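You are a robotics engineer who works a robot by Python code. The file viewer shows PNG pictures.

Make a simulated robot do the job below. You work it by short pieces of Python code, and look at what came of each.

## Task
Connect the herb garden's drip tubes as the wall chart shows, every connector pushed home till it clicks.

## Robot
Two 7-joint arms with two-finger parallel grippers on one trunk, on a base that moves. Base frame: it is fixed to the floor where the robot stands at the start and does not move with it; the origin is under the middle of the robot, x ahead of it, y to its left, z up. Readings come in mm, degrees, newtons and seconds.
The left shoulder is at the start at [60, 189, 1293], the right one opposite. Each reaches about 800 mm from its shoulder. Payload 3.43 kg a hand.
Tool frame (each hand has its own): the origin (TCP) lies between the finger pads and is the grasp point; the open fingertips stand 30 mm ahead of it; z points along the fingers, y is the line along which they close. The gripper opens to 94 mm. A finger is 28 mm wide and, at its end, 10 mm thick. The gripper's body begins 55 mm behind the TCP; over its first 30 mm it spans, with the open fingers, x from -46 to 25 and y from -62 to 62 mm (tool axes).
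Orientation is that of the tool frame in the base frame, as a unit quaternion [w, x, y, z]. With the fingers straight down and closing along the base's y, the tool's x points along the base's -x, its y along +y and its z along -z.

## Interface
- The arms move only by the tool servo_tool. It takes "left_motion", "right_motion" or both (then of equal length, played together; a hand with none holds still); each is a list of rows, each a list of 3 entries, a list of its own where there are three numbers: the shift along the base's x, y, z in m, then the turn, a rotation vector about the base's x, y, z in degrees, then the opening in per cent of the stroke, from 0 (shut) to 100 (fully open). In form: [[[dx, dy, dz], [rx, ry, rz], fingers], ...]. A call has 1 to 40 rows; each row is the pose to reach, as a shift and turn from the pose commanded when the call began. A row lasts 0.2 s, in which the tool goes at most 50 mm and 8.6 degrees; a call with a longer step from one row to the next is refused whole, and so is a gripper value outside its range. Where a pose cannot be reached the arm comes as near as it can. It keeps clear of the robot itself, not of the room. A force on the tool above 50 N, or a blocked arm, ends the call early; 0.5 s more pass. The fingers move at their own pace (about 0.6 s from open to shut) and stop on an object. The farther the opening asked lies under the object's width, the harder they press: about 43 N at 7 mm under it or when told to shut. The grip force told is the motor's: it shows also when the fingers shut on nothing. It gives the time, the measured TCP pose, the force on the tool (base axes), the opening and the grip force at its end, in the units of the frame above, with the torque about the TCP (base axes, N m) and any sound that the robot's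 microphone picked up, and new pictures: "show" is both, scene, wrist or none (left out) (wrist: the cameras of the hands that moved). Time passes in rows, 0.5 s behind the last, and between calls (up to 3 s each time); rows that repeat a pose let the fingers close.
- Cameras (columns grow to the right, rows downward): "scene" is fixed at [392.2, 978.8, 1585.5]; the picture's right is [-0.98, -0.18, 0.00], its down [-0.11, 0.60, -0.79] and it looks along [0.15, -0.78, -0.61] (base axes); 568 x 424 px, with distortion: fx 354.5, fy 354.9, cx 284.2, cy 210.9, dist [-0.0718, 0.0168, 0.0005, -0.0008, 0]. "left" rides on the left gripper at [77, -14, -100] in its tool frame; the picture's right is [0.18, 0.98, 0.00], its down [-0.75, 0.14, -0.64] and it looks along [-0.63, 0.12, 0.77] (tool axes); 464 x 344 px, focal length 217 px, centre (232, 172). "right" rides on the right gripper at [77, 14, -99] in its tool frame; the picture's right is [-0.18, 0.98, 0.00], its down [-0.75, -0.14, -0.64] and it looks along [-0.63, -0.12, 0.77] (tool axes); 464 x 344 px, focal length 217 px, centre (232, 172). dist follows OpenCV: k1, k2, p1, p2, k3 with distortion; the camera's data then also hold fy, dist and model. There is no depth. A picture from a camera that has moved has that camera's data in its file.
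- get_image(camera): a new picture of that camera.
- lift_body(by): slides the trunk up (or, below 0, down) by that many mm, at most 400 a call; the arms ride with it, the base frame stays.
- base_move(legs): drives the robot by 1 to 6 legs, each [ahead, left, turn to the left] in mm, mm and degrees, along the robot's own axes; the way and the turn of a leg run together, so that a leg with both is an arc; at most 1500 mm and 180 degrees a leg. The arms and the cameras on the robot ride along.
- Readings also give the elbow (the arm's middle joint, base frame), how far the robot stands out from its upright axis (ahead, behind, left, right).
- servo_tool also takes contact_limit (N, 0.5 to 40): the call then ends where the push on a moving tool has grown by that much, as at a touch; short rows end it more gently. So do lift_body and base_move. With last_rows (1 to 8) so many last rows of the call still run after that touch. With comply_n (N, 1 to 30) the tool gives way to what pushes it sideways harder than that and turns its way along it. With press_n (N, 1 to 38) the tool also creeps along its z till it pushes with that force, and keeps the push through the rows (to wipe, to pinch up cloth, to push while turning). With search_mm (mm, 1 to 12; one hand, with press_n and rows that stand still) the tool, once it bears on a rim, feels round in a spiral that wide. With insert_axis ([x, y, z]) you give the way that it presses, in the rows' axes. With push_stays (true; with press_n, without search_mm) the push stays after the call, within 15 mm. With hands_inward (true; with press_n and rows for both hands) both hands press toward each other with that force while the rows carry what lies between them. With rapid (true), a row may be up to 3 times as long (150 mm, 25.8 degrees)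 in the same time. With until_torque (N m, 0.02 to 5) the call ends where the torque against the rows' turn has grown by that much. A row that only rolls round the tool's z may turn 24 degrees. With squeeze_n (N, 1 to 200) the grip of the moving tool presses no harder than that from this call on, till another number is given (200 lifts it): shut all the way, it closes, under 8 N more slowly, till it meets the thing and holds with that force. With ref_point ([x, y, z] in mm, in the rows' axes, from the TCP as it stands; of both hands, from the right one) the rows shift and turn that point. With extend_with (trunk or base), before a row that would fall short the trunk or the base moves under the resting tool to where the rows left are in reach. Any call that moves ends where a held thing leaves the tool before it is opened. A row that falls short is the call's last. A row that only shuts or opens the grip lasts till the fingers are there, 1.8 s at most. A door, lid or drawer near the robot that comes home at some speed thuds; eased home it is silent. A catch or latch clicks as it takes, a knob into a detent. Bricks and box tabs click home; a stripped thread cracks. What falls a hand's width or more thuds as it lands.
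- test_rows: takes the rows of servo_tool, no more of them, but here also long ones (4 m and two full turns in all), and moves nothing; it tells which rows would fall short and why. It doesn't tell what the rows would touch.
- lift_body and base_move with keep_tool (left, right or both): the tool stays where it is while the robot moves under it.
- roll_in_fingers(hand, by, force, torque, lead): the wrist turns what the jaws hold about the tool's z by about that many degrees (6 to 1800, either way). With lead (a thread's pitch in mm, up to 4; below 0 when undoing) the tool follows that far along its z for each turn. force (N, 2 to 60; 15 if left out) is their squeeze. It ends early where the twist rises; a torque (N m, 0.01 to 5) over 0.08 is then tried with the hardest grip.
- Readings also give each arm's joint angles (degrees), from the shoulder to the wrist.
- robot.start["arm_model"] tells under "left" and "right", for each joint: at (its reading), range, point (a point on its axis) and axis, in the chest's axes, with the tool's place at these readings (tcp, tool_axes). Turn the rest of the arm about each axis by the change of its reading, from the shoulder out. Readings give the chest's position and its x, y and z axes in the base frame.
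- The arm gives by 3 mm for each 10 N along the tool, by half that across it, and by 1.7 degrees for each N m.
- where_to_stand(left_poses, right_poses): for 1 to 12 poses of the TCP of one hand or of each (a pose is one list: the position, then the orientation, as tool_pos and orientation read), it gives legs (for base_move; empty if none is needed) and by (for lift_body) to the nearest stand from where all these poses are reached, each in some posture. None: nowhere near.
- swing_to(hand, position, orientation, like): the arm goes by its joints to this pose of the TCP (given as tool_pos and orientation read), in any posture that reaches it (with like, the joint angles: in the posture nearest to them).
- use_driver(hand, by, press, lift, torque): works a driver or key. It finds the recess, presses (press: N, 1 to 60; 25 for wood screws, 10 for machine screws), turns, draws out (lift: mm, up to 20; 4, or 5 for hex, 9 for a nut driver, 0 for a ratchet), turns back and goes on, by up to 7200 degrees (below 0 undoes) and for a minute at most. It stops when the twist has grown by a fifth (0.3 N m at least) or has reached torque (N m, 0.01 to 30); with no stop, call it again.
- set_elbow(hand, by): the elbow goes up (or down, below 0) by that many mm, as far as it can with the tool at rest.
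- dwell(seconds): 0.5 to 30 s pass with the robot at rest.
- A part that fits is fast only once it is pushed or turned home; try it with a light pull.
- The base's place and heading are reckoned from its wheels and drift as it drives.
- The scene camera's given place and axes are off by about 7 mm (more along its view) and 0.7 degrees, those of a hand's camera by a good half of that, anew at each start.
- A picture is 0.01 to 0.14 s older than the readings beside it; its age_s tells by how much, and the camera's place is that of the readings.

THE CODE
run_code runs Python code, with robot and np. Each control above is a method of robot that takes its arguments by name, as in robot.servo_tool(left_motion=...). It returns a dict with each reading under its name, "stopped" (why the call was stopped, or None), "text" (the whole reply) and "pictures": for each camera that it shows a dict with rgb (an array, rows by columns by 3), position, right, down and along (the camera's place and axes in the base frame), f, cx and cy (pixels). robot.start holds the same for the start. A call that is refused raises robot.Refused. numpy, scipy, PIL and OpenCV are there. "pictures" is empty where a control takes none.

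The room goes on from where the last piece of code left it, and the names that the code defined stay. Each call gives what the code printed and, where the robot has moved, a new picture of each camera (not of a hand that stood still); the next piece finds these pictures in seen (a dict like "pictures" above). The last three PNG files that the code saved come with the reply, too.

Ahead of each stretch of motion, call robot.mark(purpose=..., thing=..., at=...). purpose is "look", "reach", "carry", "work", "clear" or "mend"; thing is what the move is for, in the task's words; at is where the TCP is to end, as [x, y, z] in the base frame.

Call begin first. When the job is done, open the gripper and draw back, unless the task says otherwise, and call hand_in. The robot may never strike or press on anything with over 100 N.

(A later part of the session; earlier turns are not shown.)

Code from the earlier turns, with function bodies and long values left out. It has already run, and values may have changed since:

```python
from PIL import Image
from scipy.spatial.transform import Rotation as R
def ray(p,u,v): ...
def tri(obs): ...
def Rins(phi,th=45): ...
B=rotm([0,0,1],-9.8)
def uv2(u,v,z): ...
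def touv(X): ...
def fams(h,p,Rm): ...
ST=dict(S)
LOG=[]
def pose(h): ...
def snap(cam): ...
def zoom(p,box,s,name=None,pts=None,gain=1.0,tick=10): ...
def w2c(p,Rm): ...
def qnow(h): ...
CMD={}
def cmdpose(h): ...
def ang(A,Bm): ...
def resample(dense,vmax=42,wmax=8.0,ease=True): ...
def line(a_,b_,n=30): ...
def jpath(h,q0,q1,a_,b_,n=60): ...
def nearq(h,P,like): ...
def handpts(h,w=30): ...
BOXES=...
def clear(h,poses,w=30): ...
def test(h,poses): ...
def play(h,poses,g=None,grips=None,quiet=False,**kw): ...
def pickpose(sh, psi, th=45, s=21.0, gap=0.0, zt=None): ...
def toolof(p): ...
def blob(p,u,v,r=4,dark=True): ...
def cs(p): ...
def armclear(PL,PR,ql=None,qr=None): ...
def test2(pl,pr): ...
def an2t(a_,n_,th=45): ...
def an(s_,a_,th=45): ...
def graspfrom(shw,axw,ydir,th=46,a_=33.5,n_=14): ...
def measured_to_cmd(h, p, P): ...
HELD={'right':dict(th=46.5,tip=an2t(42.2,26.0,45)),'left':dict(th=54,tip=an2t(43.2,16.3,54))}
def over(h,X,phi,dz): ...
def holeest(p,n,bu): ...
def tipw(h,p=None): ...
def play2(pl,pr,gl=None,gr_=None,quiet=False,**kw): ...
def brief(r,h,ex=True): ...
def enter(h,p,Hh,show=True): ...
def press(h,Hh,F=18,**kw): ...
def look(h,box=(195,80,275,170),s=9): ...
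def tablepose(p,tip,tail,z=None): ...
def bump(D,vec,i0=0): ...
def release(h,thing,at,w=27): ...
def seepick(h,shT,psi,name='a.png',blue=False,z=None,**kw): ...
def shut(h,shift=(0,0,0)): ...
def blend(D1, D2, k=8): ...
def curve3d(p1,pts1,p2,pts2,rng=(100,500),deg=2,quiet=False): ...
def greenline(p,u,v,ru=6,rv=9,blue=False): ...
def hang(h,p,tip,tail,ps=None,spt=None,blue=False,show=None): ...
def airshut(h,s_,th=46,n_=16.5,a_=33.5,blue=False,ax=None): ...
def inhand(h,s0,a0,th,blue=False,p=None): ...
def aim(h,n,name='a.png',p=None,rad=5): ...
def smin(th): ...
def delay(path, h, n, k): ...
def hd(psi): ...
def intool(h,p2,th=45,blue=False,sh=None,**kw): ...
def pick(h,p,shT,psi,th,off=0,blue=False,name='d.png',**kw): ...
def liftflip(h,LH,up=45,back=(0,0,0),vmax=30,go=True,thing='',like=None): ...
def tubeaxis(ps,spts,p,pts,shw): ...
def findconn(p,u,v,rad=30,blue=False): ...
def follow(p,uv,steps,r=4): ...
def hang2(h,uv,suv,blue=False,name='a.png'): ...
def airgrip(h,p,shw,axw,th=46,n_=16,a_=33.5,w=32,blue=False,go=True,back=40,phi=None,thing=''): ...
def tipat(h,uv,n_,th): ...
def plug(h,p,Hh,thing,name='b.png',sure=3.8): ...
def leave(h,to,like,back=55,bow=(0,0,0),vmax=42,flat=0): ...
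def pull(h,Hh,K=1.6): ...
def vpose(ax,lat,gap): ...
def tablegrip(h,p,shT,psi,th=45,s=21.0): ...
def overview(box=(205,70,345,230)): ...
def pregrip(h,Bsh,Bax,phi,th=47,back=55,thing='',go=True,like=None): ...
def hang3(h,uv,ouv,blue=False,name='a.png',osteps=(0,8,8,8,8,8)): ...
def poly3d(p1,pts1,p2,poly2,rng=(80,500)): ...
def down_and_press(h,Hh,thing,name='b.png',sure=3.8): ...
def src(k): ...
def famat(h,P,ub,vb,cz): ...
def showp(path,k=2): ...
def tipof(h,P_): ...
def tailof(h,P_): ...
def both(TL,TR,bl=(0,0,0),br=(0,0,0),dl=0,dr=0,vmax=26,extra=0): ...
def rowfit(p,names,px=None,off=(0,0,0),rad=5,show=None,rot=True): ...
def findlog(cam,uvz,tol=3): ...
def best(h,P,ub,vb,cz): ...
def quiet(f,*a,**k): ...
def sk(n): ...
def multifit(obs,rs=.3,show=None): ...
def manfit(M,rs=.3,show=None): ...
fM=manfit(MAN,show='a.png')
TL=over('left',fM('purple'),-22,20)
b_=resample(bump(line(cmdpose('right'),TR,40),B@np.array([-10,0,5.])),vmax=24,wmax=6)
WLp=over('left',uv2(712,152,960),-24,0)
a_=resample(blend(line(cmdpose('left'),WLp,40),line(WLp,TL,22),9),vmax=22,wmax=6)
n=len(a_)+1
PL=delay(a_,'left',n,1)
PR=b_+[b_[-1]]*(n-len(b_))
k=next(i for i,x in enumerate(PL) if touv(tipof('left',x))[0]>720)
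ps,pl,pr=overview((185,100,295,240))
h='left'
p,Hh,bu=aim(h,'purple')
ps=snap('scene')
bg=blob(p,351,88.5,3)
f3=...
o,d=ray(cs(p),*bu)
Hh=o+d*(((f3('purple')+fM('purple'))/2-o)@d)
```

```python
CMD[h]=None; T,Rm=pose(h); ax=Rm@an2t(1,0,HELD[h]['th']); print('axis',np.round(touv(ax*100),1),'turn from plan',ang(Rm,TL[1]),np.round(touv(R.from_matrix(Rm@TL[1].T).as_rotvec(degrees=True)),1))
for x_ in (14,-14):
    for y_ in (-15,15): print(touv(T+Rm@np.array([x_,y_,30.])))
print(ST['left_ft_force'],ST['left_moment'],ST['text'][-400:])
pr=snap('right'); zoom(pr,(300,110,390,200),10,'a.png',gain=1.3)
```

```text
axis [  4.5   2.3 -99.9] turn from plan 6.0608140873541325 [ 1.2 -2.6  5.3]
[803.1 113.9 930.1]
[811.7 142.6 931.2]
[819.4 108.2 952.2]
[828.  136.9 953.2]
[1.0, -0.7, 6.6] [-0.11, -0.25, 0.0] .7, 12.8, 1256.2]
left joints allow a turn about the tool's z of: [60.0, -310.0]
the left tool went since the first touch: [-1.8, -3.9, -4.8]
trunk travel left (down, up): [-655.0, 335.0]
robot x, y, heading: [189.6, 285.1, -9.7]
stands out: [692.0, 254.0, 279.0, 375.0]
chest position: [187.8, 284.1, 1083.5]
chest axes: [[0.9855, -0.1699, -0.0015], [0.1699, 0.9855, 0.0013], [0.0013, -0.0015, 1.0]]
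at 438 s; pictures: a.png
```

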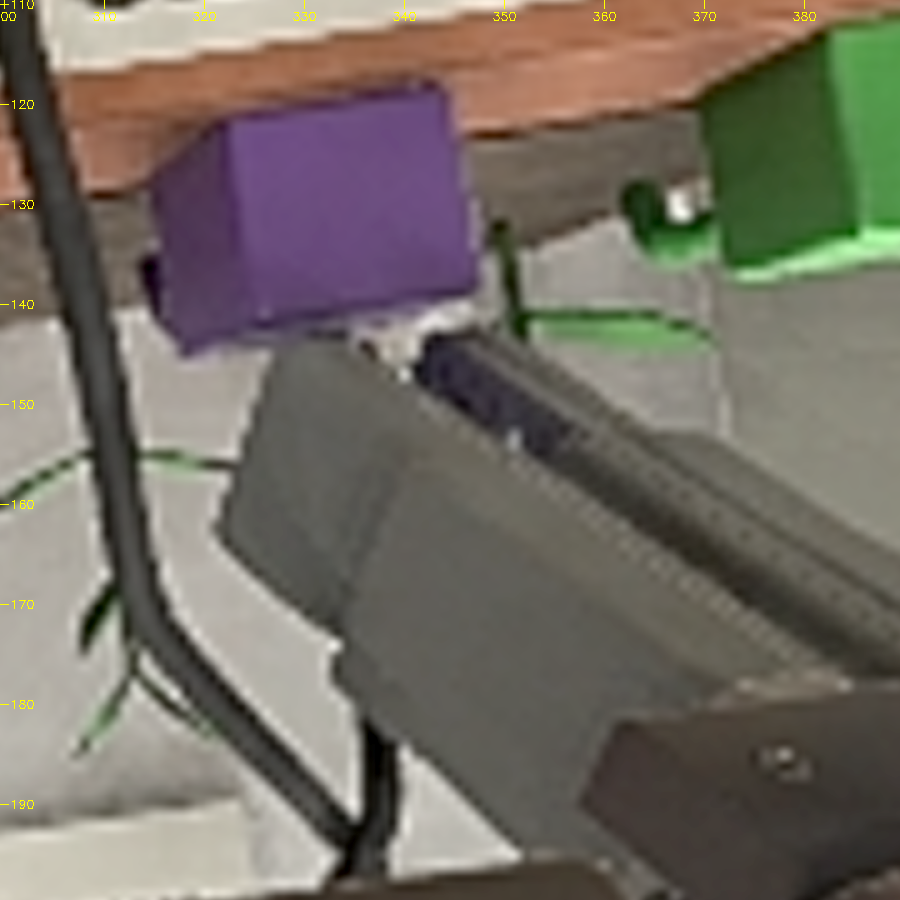

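```python
robot.mark(purpose='work',thing='press connector home in CHIVES dripper',at=[float(x) for x in T+[0,0,-2.5]])
dR=R.from_rotvec(np.cross(ax,[0,0,-1.])).as_matrix(); tw=T+Rm@HELD[h]['tip']+[0,0,4]; P1=(tw+dR@(T-tw),dR@Rm)
r=play(h,[P1,P1],quiet=True); brief(r,h,False)
dep,r=press(h,Hh); sn='snap' in r['text']
if sn: d2,r=pull(h,Hh)
pr=snap('right'); Image.fromarray(np.hstack([look(h),zoom(pr,(300,110,390,200),9,gain=1.3)])).save('a.png')
```

```text
t 438.3  uv [794.3 131.5 959.6] F [1.1, 0.2, 6.7] w 10.4 grip 43.1 q [-36, 69, -12, 62, 127, -19, -116]
t 439.5  uv [793.6 132.  958.5] F [0.9, 2.1, 17.7] w 10.4 grip 43.1 q [-36, 69, -11, 62, 125, -19, -114]
    heard: snap
depth 9.7 xy [0.2 2.2]
t 440.4  uv [794.5 131.  958. ] F [3.4, -2.4, -2.2] w 10.4 grip 42.8 q [-36, 69, -12, 63, 129, -19, -118]
after pull depth 10.7
at 441 s; pictures: scene, left, a.png
```

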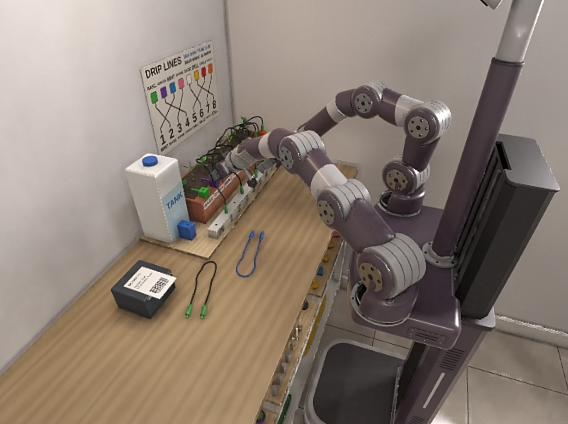

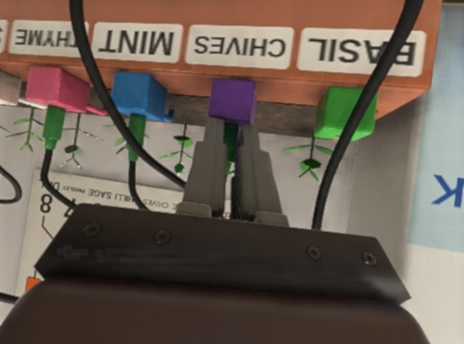

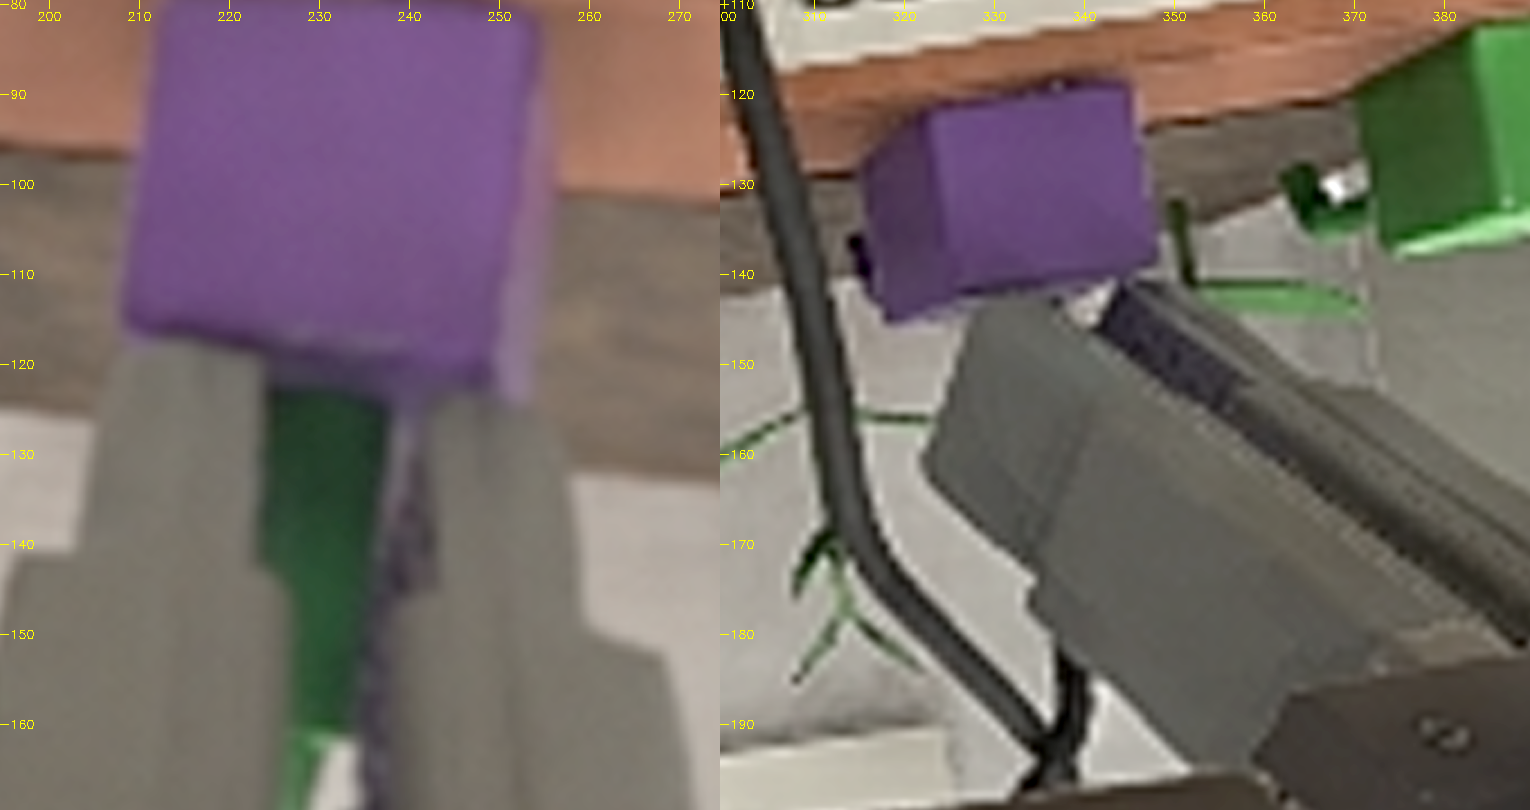

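```python
T7f=(uv2(662,577.4,806),107.8-9.8); T7n=(uv2(623.8,564.3,806),108.4-9.8)
for nm,(s7,p7) in (('far',T7f),('near',T7n)):
    for h_ in ('left','right'):
        for th_ in (46,52):
            P=pickpose(s7,p7,th=th_,s=smin(th_)); print(nm,h_,th_,fams(h_,*w2c(*P)),clear(h_,[P],27))
print(robot.start['arm_model']['left']['range'])
```

```text
far left 46 [([-10, 70, 3, 63, 140, -73, 140], 24)] {'table': (0, 0), 'box': (0, 0)}
far left 52 [([-8, 63, 12, 62, 143, -67, 138], 20)] {'table': (0, 0), 'box': (0, 0)}
far right 46 [] {'table': (0, 0), 'box': (0, 0)}
far right 52 [] {'table': (0, 0), 'box': (0, 0)}
near left 46 [([-12, 58, 19, 66, 140, -69, 145], 23)] {'table': (0, 0), 'box': (13, 0)}
near left 52 [([-10, 63, 0, 82, 142, -61, 145], 22)] {'table': (0, 0), 'box': (14, 0)}
near right 46 [([-30, 72, 17, 36, -127, -59, -108], 33)] {'table': (0, 0), 'box': (13, 0)}
near right 52 [([-32, 73, 8, 42, -134, -56, -103], 30)] {'table': (0, 0), 'box': (14, 0)}
[[-129.0, 129.0], [-18.0, 155.0], [-26.0, 95.0], [2.0, 147.0], [-164.0, 164.0], [-115.0, 55.0], [-172.0, 172.0]]
at 441 s; pictures: none, as the robot has not moved
```

```python
ps=snap('scene'); pb=LOG[findlog('right',np.array([648.8,204.6,948.]))[-1]]
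Image.fromarray(np.hstack([zoom(ps,(100,245,225,335),7,gain=1.8),zoom(pb,(285,85,410,175),7,gain=1.8)])).save('a.png')
```

```text
at 441 s; pictures: a.png
```

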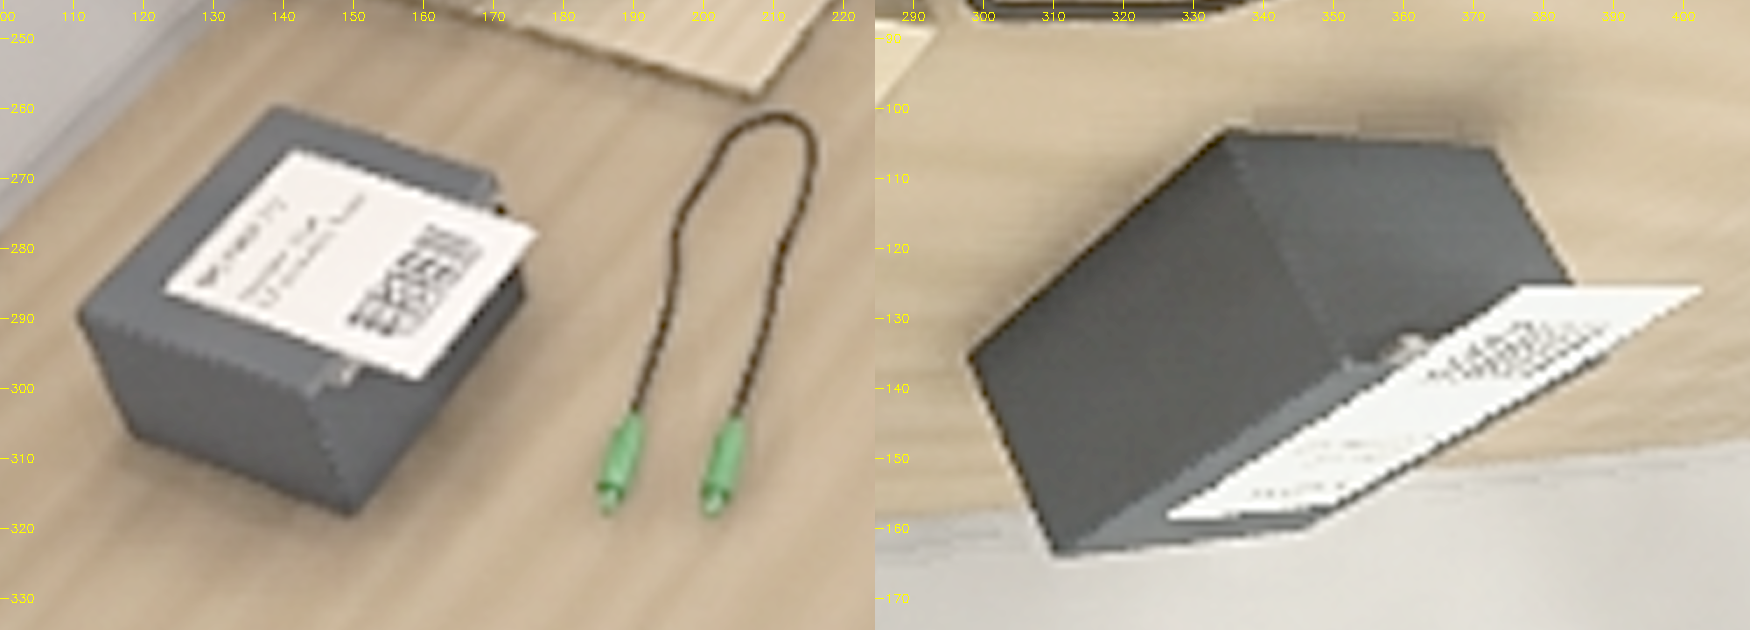

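```python
cS=cs(ps); cb=cs(pb)
for nm,a1,a2 in [('label -v',(176.3,277.8),(377,125.3)),('label +v',(159,299),(402.5,125.7)),('foot -v',(174.5,286.5),(335,103)),('foot +v',(150,318),(372.5,106)),('top -v',(170,269.5),(352,137))]:
    X,rr=tri([(cS,*a1),(cb,*a2)]); print(nm,touv(X),rr)
for nm,(s7,p7) in (('far',T7f),('near',T7n)):
    P=pickpose(s7,p7,th=48,s=smin(48))
    print(nm,[np.round(touv(P[0]+P[1]@np.array([x,62,z]))).tolist() for x in(-46,25) for z in(-55,-85)])
```

```text
label -v [714.4 519.3 873.5] [array([-0.1, -0.1]), array([ 0.2, -0.3])]
label +v [715.1 596.1 873.9] [array([-0.2, -0.2]), array([ 0.2, -0.4])]
foot -v [747.6 500.6 803.7] [array([0.2, 0.2]), array([-0.2,  0.4])]
foot +v [748.5 615.3 803.1] [array([-0.1, -0.1]), array([ 0.1, -0.1])]
top -v [747.6 499.8 873.8] [array([-0.1, -0.1]), array([ 0.1, -0.2])]
far [[752.0, 499.0, 842.0], [759.0, 479.0, 864.0], [736.0, 549.0, 890.0], [742.0, 530.0, 912.0]]
near [[715.0, 486.0, 842.0], [721.0, 467.0, 864.0], [698.0, 537.0, 890.0], [705.0, 517.0, 912.0]]
at 441 s; pictures: none, as the robot has not moved
```

```python
BOXES['box']=([747,498,780],[900,620,876]); BOXES['label']=([714,519,872],[830,600,876])
def edgepts(h,w=30):
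    E=[]
    for y in(-62,62):
        for z in(-55,-70,-85):
            for x in np.linspace(-46,25,12): E.append([x,y,z])
    return np.array(E,float)
_hp=handpts
def handpts(h,w=30): return np.vstack([_hp(h,w),edgepts(h,w)])
for off in (0,-4,-7):
    P=pickpose(T7n[0]-20*hd(T7n[1])+20*hd(T7n[1]+off),T7n[1]+off,th=48,s=smin(48)); print(off,clear('right',[P,(P[0]+[0,0,15],P[1]),(P[0]+[0,0,35],P[1])],27),fams('right',*w2c(*P)))
P7=P; HANG=over('right',uv2(620,170,1104),-5,0); print(fams('right',*w2c(*HANG)))
for W in ((650,430,1240),(600,560,1180),(560,640,1150)):
    WL=(uv2(*W),Rins(-40-9.8,47)); f_=fams('left',*w2c(*WL))
    print(W,f_,[int(armclear(WL,(P7[0]*(1-f)+HANG[0]*f+[0,0,50*np.sin(np.pi*f)],x[1]))) for f,x in zip(np.linspace(0,1,7),line(P7,HANG,7))])
```

```text
0 {'table': (0, 0), 'box': (33, 0), 'label': (9, 0)} [([-31, 72, 15, 38, -130, -58, -107], 34)]
-4 {'table': (0, 0), 'box': (39, 0), 'label': (12, 0)} [([-31, 75, 0, 55, 55, 51, 70], 3), ([-31, 68, 18, 41, -127, -53, -107], 37)]
-7 {'table': (0, 0), 'box': (43, 0), 'label': (15, 0)} [([-31, 67, 15, 48, 56, 49, 72], 5), ([-31, 67, 15, 48, -124, -49, -108], 39)]
[([-14, -12, 16, 117, -49, 19, 61], 5), ([-14, -12, 16, 117, 131, -19, -119], 5)]
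(650, 430, 1240) [([5, 2, 7, 91, 42, 51, -63], 4), ([5, 2, 7, 91, -138, -51, 117], 19)] [137, 69, 21, 36, 59, 100, 156]
(600, 560, 1180) [([29, -2, 15, 99, -128, -60, 87], 15)] [156, 84, 62, 101, 162, 213, 267]
(560, 640, 1150) [([44, 5, 10, 103, -128, -67, 72], 22)] [162, 116, 121, 167, 230, 291, 316]
at 441 s; pictures: none, as the robot has not moved
```

```python
HANG=over('right',uv2(630,140,1104),5,0); print(fams('right',*w2c(*HANG)))
for W,ph in (((630,560,1130),0),((630,560,1130),15),((610,600,1120),10)):
    WL=(uv2(*W),Rins(ph-9.8,47)); f_=fams('left',*w2c(*WL))
    print(W,ph,f_,[int(armclear(WL,(P7[0]*(1-f)+HANG[0]*f+[0,0,50*np.sin(np.pi*f)],x[1]))) for f,x in zip(np.linspace(0,1,7),line(P7,HANG,7))])
WL=(uv2(620,580,1130),Rins(5-9.8,47))
h='left'; CMD[h]=None; c0=cmdpose(h); z=c0[1][:,2]
RB=(c0[0]-z*28+[0,0,2],c0[1]); RC=(RB[0]+B@np.array([-95,25,12.]),c0[1]); print(touv(RB[0]),touv(RC[0]))
qb=nearq(h,RC,qnow(h)); q1=nearq(h,WL,np.array([15,0,12,110,130,-15,-120])); print(qb,q1)
OUT=resample(blend(line(c0,RB,8),line(RB,RC,20),3),vmax=20); print(len(OUT),test(h,OUT))
```

```text
[([-1, -11, 15, 117, 16, 11, -18], 6)]
(630, 560, 1130) 0 [([12, -5, 14, 115, 44, 13, -51], 12), ([12, -5, 14, 115, -136, -13, 129], 12)] [102, 48, 49, 86, 149, 203, 266]
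(630, 560, 1130) 15 [([4, -6, 14, 115, -40, 12, 46], 12), ([4, -6, 14, 115, 140, -12, -134], 12)] [102, 51, 43, 77, 137, 192, 256]
(610, 600, 1120) 10 [([16, -5, 12, 121, 36, 7, -40], 12), ([16, -5, 12, 121, -144, -7, 140], 12)] [103, 68, 67, 111, 182, 236, 290]
[774.1 137.2 978.2] [679.1 162.2 990.2]
[ -41.5   12.1   64.    46.9  117.6  -21.1 -102.5] [ 14.    3.4  -4.7 127.3  42.9   9.8 -48.6]
8 every row is in reach
at 441 s; pictures: scene
```

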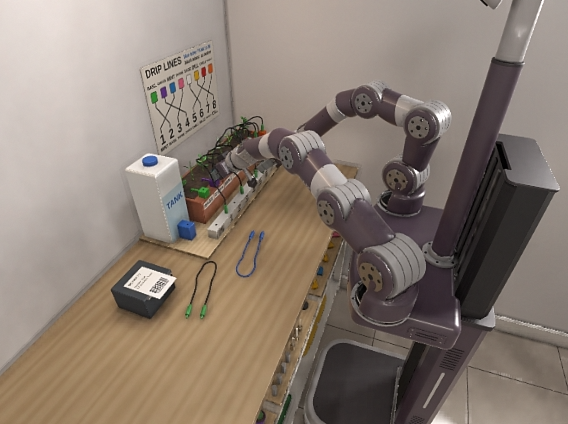

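```python
TR=over('right',fM('p4'),0,20); pr_=resample(bump(line(cmdpose('right'),TR,30),[0,0,6]),vmax=18)
n=max(len(OUT),len(pr_)+3); pl_=delay(OUT,'left',n,0); pr_=delay(pr_,'right',n,n-len(pr_)); test2(pl_,pr_)
release('left','CHIVES dripper connector',RC[0],w=23)
robot.mark(purpose='carry',thing='drip tube connector to port 4',at=[float(x) for x in TR[0]])
r=play2(pl_,pr_)
h='right'; p,Hh,bu=aim(h,'p4')
ps=snap('scene'); zoom(ps,(170,100,290,230),7,'b.png')
```

```text
arms [45, 20, 39] L {'planter': (32, 0), 'drip': (6, 0), 'tank': (60, 0)} R {'manifold': (30, 7), 'planter': (36, 7), 'drip': (42, 7), 'board': (69, 7)}
every row is in reach
left t 444.5  uv [677.5 163.5 991.5] F [-0.2, 0.0, -0.2] w 23.4 grip 0.0 q [-42, 39, 4, 94, 80, -19, -62]
    err [-1.4  1.6  1.3] 0.23
right t 444.5  uv [728.4   6.3 911. ] F [0.5, 0.4, 0.4] w 10.2 grip 42.9 q [17, 6, 80, 48, 95, 13, -107]
    err [ 0.8 -0.2 -0.4] 0.26
p4 pred [206.5  76. ] seen [213.1  74.2] seen-model [-0.5  4.6  0. ] tip-hole [ 3.6  2.5 19.2]
at 445 s; pictures: scene, right, left, a.png, b.png
```

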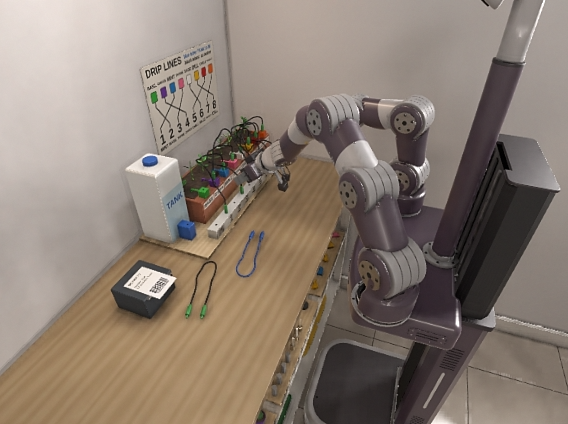

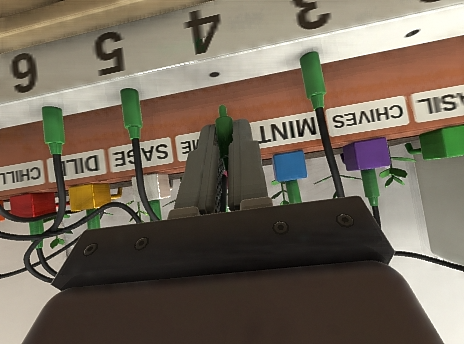

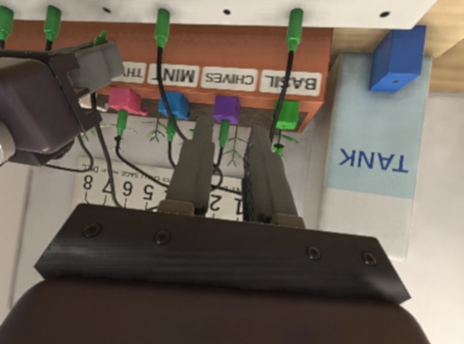

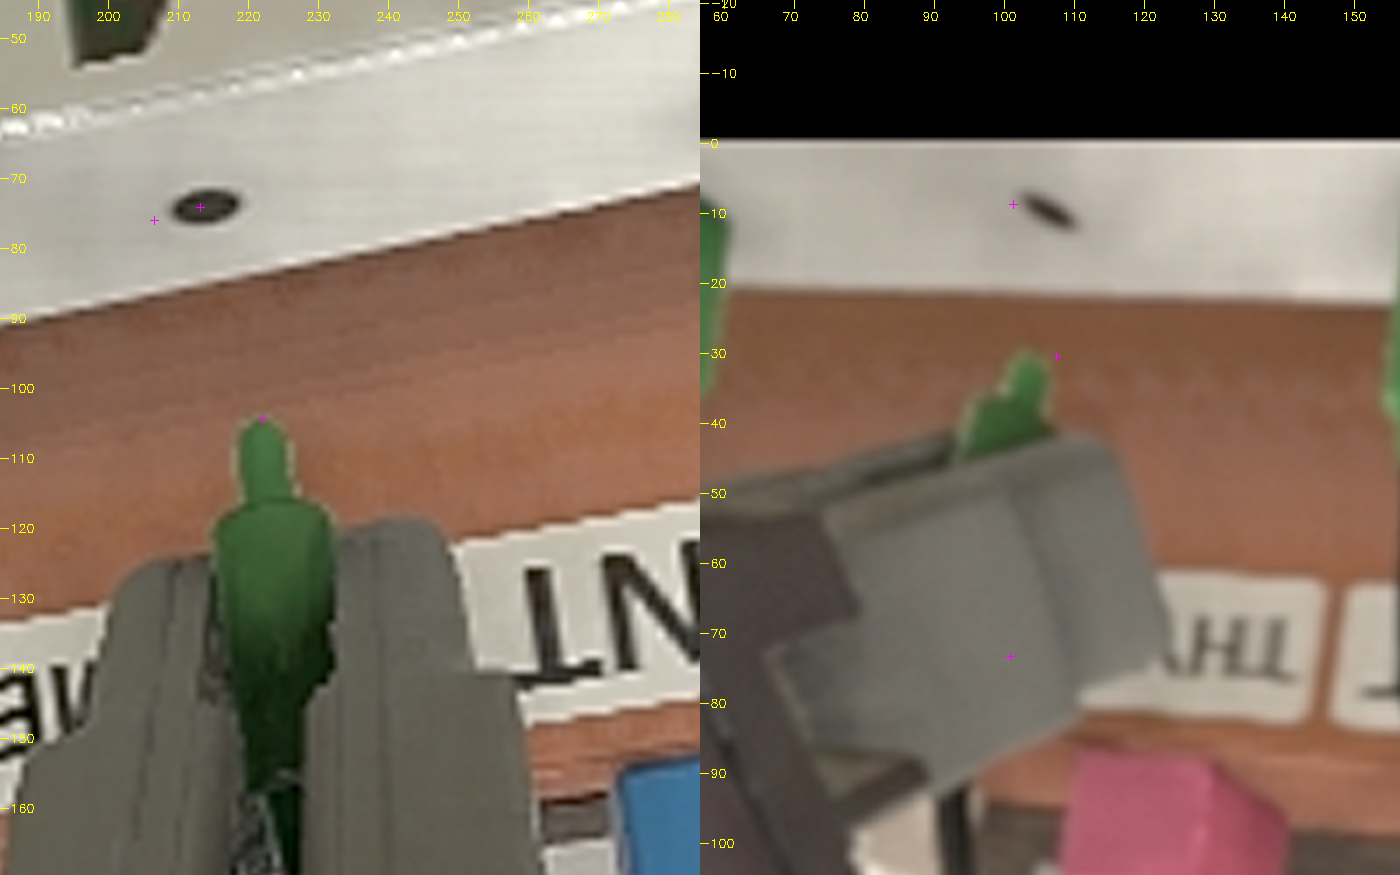

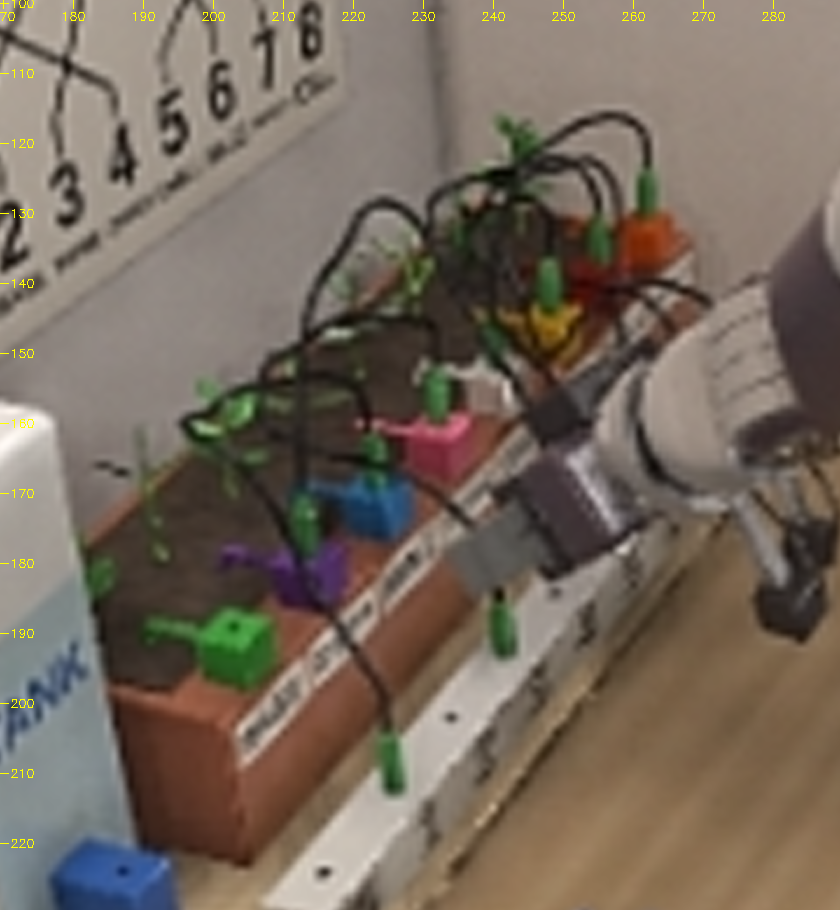

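```python
pl=snap('left'); cL=cs(pl); cR=cs(p)
Hs,r1=tri([(cR,213.9,74.1),(cL,106.5,9.7)]); Ts,r2=tri([(cR,222.0,104.6),(cL,103.5,29.8)]); print(touv(Hs),touv(Ts),r1,r2,'tip-hole',touv(Ts-Hs),'model tip',touv(tipw(h,p)))
o,d=ray(cR,213.9,74.1); Hh=o+d*((Hs-o)@d); o,d=ray(cR,222.0,104.6); Tt=o+d*((Ts-o)@d); T,Rm=toolof(p); print(an(Rm.T@(Tt-T),an2t(1,0,47),47),touv(Hh),touv(Tt-Hh))
```

```text
[742.1   5.  848.7] [739.4   7.8 871. ] [array([-0. ,  0.6]), array([ 0. , -0.4])] [array([-0.1,  0.7]), array([ 0.1, -0.4])] tip-hole [-2.7  2.7 22.2] model tip [744.7   7.3 868.4]
a 41.0 n 9.7 y 0.7 th 47.0 side 0.0 [741.9   5.1 848.4] [-2.6  2.8 22.2]
at 445 s; pictures: none, as the robot has not moved
```

```python
HELD[h]['tip']=tipat(h,(222.0,104.6),10.6,47); o,d=ray(cR,213.9,74.1); Hh=Hh+d*.6
print('tip-hole',touv(tipw(h,p)-Hh))
ok=plug(h,p,Hh,'port 4',sure=2.5)
```

```text
tip-hole [-2.2  2.7 22.1]
offset before entry [-0.2 -0.9  2.8]
t 447.1 STOP uv [729.8   3.8 887.9] F [-0.1, 2.3, 0.5] w 10.2 grip 42.9 q [18, 10, 84, 41, 97, 13, -109]
depth 1.5 False
t 450.2 STOP uv [729.2   5.2 879.5] F [0.2, 2.0, 2.6] w 9.9 grip 42.6 q [17, 10, 91, 33, 100, 12, -112]
    the right tool went since the first touch: [-0.4, 0.6, -7.0] / heard: snap / stopped in row 3 (right hand): it sank and bears again, or is held from two sides; the commanded pose is now the measured one
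depth 9.6 xy [-1.   0.2]
t 451.0  uv [729.4   5.  879.5] F [-1.3, 3.1, -3.5] w 9.9 grip 42.3 q [17, 9, 91, 34, 100, 12, -111]
after pull depth 9.6
seated
at 451 s; pictures: scene, right, b.png
```

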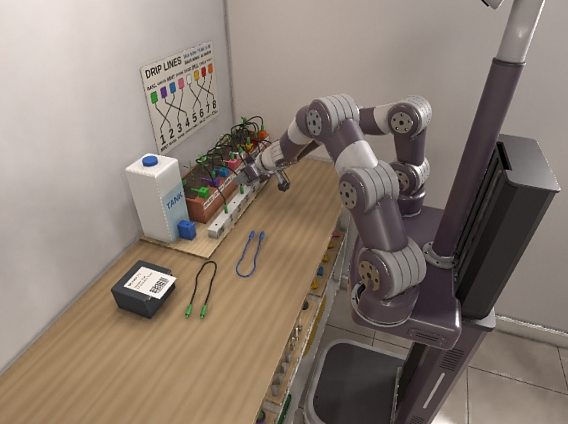

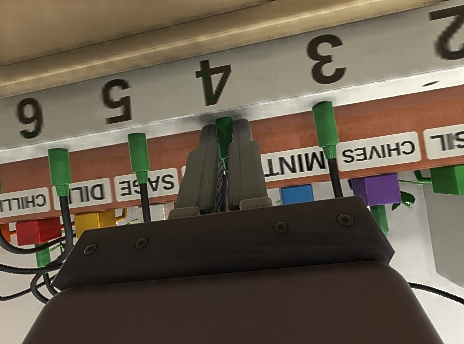

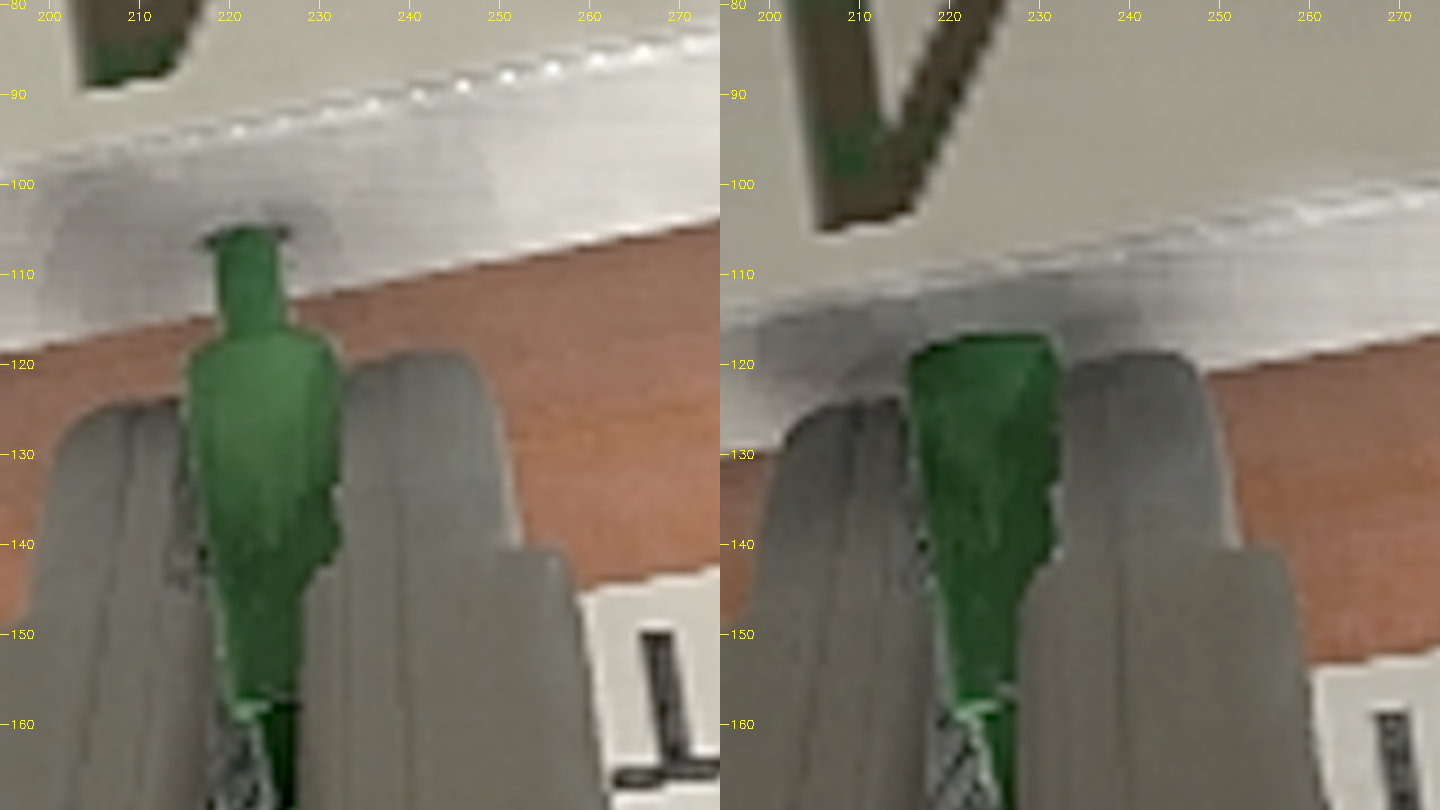

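```python
CMD['right']=None
for th_ in (48,51):
  for off in (-7,-10):
    P=pickpose(T7n[0]-20*hd(T7n[1])+20*hd(T7n[1]+off),T7n[1]+off,th=th_,s=smin(th_)); print(th_,off,clear('right',[P,(P[0]+[0,0,15],P[1])],27),fams('right',*w2c(*P)),fams('right',*w2c(P[0]+[0,0,35],P[1])))
th=51; off=-7
pk=pickpose(T7n[0]-20*hd(T7n[1])+20*hd(T7n[1]+off),T7n[1]+off,th=th,s=smin(th)); HV=(pk[0]+[0,0,35],pk[1])
h='right'; c0=cmdpose(h); z=c0[1][:,2]
RB=(c0[0]-z*32+[0,0,3],c0[1]); RC=(RB[0]+B@np.array([-45,5,8.]),c0[1])
qb=nearq(h,RC,qnow(h)); q1=nearq(h,HV,np.array([-31,67,15,48,56,46,72])); print(qb,q1)
D=blend(blend(line(c0,RB,8),line(RB,RC,10),3),bump(jpath(h,qb,q1,RC,HV,50),B@np.array([-90,-5,25.])),4)
pr_=resample(D,vmax=42)
pl_=resample(bump(line(cmdpose('left'),WL,40),B@np.array([-15,0,20.])),vmax=42)
n=len(pr_); print(len(pl_),n); pl_=pl_+[pl_[-1]]*(n-len(pl_))
print([int(armclear(x,y)) for x,y in zip(pl_,pr_)]); test2(pl_,pr_)
for x,y in zip(pl_[::2],pr_[::2]): print(touv(x[0]),touv(y[0]),np.round(touv(y[1][:,2]),2).tolist(),'cam',np.round(touv(y[0]+y[1]@[90,14,-104])))
```

```text
48 -7 {'table': (0, 0), 'box': (43, 0), 'label': (15, 0)} [([-31, 67, 15, 48, 56, 49, 72], 5), ([-31, 67, 15, 48, -124, -49, -108], 39)] [([-31, 69, -1, 62, 56, 49, 72], 5), ([-31, 61, 19, 47, -126, -51, -105], 37)]
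48 -10 {'table': (0, 0), 'box': (46, 0), 'label': (17, 0)} [([-31, 67, 10, 55, 59, 46, 70], 9), ([-31, 62, 24, 44, -123, -47, -107], 40)] [([-31, 61, 14, 55, 57, 47, 73], 7), ([-31, 61, 14, 55, -123, -47, -107], 40)]
51 -7 {'table': (0, 0), 'box': (43, 0), 'label': (15, 0)} [([-32, 70, 8, 53, 52, 48, 75], 6), ([-32, 64, 22, 41, -130, -50, -102], 34)] [([-32, 63, 12, 52, 50, 50, 78], 5), ([-32, 63, 12, 52, -130, -50, -102], 34)]
51 -10 {'table': (0, 0), 'box': (46, 0), 'label': (17, 0)} [([-32, 72, -2, 63, 55, 44, 73], 10), ([-32, 64, 18, 48, -127, -46, -103], 37)] [([-32, 65, 4, 61, 53, 46, 77], 8), ([-32, 58, 21, 48, -129, -48, -100], 34)]
[  19.8   -4.2   77.    74.2  134.9   20.2 -149.8] [-31.7  65.8   5.1  57.1  50.9  49.3  76.7]
12 21
[63, 96, 111, 128, 141, 156, 170, 184, 199, 210, 216, 206, 179, 154, 132, 114, 97, 77, 65, 65, 69]
arms [111, 156, 199, 206, 132, 77, 69] L {} R {'table': (35, 20), 'manifold': (12, 0), 'planter': (49, 0), 'drip': (55, 0), 'box': (44, 20), 'board': (51, 0), 'label': (32, 20)}
left hand would fall short: row 10, 11, 12, 13, 14, 15, 16, 17, 18, 19, 20, 21 (row 10: joint 5 at its end (1 is at the shoulder); short by 11.0 mm and 0.0 degrees; another posture of the arm reaches the last pose; with extend_with the robot looks for a place from which the rows are in reach)
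[674.6 180.  998.9] [714.    5.4 893.2] [0.76, -0.01, -0.66] cam [577.  21. 893.]
[ 657.1  251.9 1032.7] [666.9  31.2 920.7] [0.77, 0.04, -0.64] cam [530.  48. 920.]
[ 641.9  325.6 1063.7] [671.9  85.6 941.1] [0.77, 0.2, -0.61] cam [535. 104. 945.]
[ 630.6  401.8 1089.8] [673.  149.1 956.1] [0.73, 0.35, -0.59] cam [537. 165. 974.]
[ 623.9  480.3 1110.3] [669.4 215.6 963.6] [0.65, 0.49, -0.58] cam [ 537.  225. 1003.]
[ 620.6  560.  1126.3] [663.2 282.3 963.1] [0.53, 0.61, -0.58] cam [ 541.  281. 1027.]
[ 620.  580. 1130.] [656.  346.6 954.7] [0.4, 0.69, -0.6] cam [ 552.  335. 1045.]
[ 620.  580. 1130.] [648.9 406.2 938.9] [0.25, 0.73, -0.64] cam [ 571.  389. 1052.]
[ 620.  580. 1130.] [642.5 459.4 916.7] [0.1, 0.73, -0.68] cam [ 598.  444. 1047.]
[ 620.  580. 1130.] [636.6 504.9 889.7] [-0.04, 0.68, -0.73] cam [ 626.  500. 1027.]
[ 620.  580. 1130.] [632.3 534.6 867.4] [-0.12, 0.62, -0.78] cam [ 645.  542. 1005.]
at 451 s; pictures: scene
```

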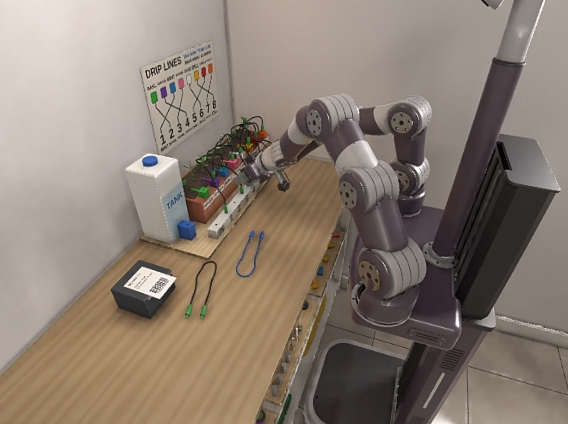

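```python
WL=(uv2(620,580,1130),Rins(-15-9.8,47)); print(fams('left',*w2c(*WL)))
ql=nearq('left',WL,np.array([22,0,10,115,60,25,-70])); print(qnow('left'),ql)
pl_=resample(bump(jpath('left',qnow('left'),ql,cmdpose('left'),WL),B@np.array([-50,0,10.])),vmax=42)
th=49; off=-9
pk=pickpose(T7n[0]-20*hd(T7n[1])+20*hd(T7n[1]+off),T7n[1]+off,th=th,s=smin(th)); HV=(pk[0]+[0,0,35],pk[1])
q1=nearq(h,HV,np.array([-31,67,15,48,56,46,72]))
D=blend(blend(line(c0,RB,8),line(RB,RC,10),3),bump(jpath(h,qb,q1,RC,HV,50),B@np.array([-100,-5,20.])),4)
pr_=resample(D,vmax=42)
n=len(pr_); print(len(pl_),n); pl_=pl_+[pl_[-1]]*(n-len(pl_))
print([int(armclear(x,y)) for x,y in zip(pl_,pr_)]); test2(pl_,pr_)
print([np.round(touv(x[0])).tolist() for x in pl_[:13:2]])
```

```text
[([23, -1, 10, 115, 62, 31, -86], 17), ([23, -1, 10, 115, -118, -31, 94], 17)]
[-41.6  38.6   4.2  94.2  79.9 -19.1 -62.5] [ 23.   -0.6   9.7 114.9  61.9  30.8 -86.1]
12 21
[65, 99, 118, 137, 153, 169, 185, 201, 218, 234, 238, 226, 199, 174, 152, 126, 101, 80, 68, 67, 71]
arms [118, 169, 218, 226, 152, 80, 71] L {} R {'table': (35, 20), 'manifold': (12, 0), 'planter': (49, 0), 'drip': (55, 0), 'box': (47, 20), 'board': (51, 0), 'label': (34, 20)}
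every row is in reach
[[682.0, 181.0, 999.0], [685.0, 255.0, 1031.0], [679.0, 332.0, 1061.0], [667.0, 408.0, 1086.0], [652.0, 485.0, 1108.0], [628.0, 562.0, 1126.0], [620.0, 580.0, 1130.0]]
at 451 s; pictures: scene
```

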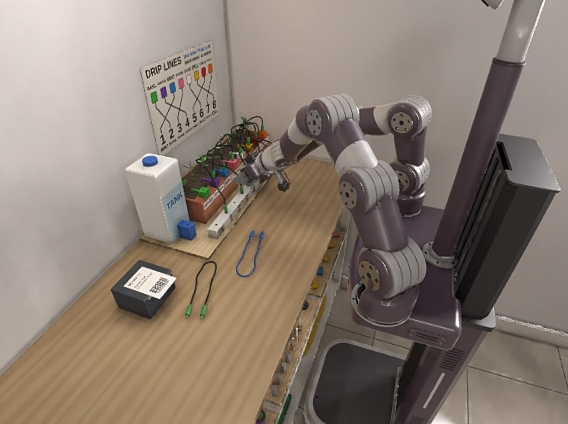

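```python
release('right','port 4 connector',RC[0],w=25)
robot.mark(purpose='reach',thing='connector of the drip tube for BASIL',at=[float(x) for x in pk[0]])
r=play2(pl_,pr_)
h='right'; p,shT,psi=seepick(h,T7n[0],T7n[1])
ps=snap('scene'); zoom(ps,(100,130,320,330),4.5,'b.png')
```

```text
left t 457.6  uv [ 619.2  581.9 1130.4] F [0.3, -0.5, -0.1] w 23.4 grip 0.1 q [23, -16, 38, 97, 54, 34, -76]
    err [-0.5  2.   0.4] 0.39
right t 457.6  uv [634.1 534.9 868.6] F [-0.2, 0.3, 0.1] w 24.6 grip 0.1 q [-31, 65, 5, 59, 54, 48, 75]
    err [2.2 0.5 1.5] 0.56
fit z 805.0 (31, 0.81, {'rear': 0.75, 'tip': 0.18, 'tail': -0.65, 'end': 0.62, 'sh': -0.08, 'body': 0.31}) -> sh [625.5 566.7 806.1] psi 108.1 len 43.5 moved [2.1 2.1 0.1]
at 458 s; pictures: scene, right, left, a.png, b.png
```

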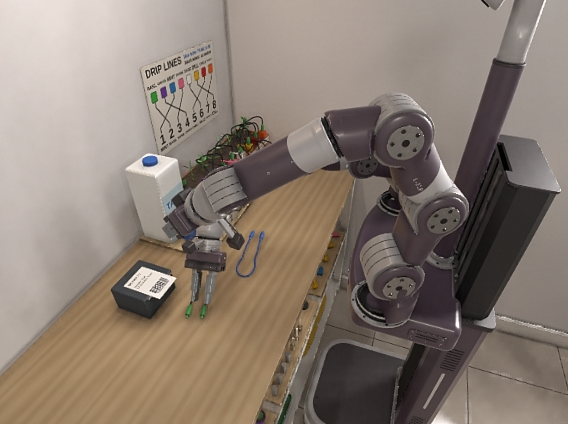

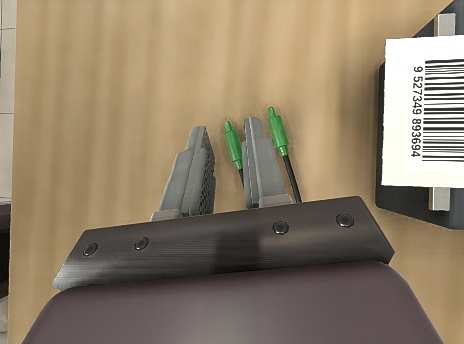

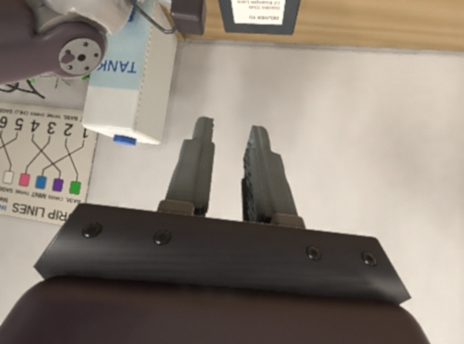

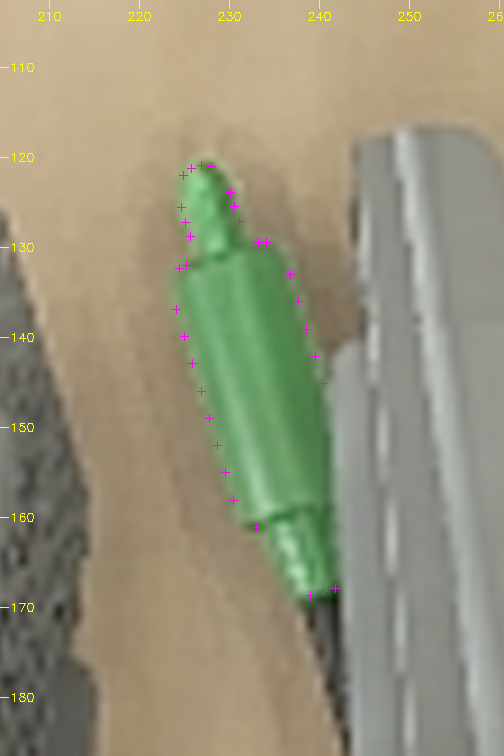

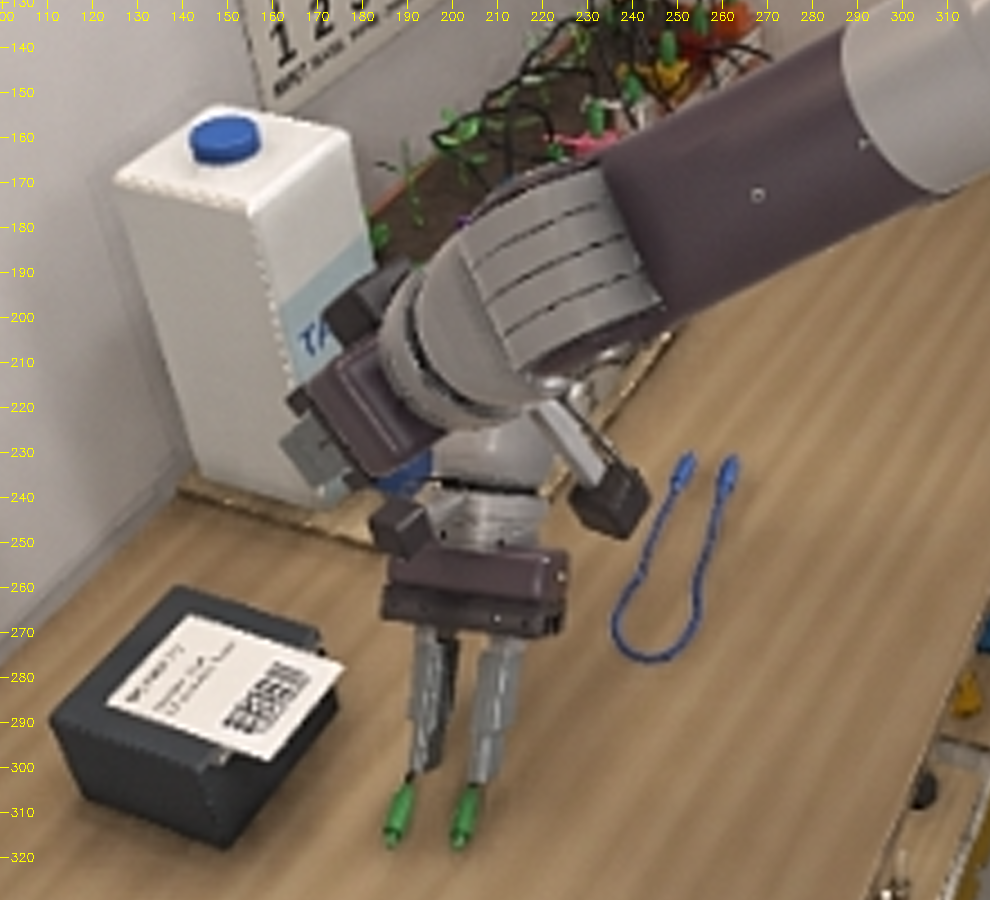

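```python
ok=pick(h,p,shT,psi,49,off=-8); print(ok)
```

```text
t 460.4 STOP uv [632.7 535.8 831.9] F [0.1, -1.2, 1.5] w 24.6 grip 0.1 q [-31, 70, 6, 56, 56, 47, 71]
corner z 800.3
in tool a 31.3 n 27.0 y -2.7 th 50.2 side -7.5 | on bench plane a 31.0 n 26.0 y -2.6 th 50.2 side -7.5 s 21.9 (35, 0.56, {'rear': -0.14, 'tip': -0.11, 'tail': 0.09, 'end': -0.09, 'sh': 0.06, 'body': -0.02})
t 461.4  uv [632.9 535.4 832. ] F [0.6, 0.4, 0.8] w 10.3 grip 42.8 q [-31, 70, 6, 56, 56, 47, 71]
True
at 461 s; pictures: scene, right, d.png
```

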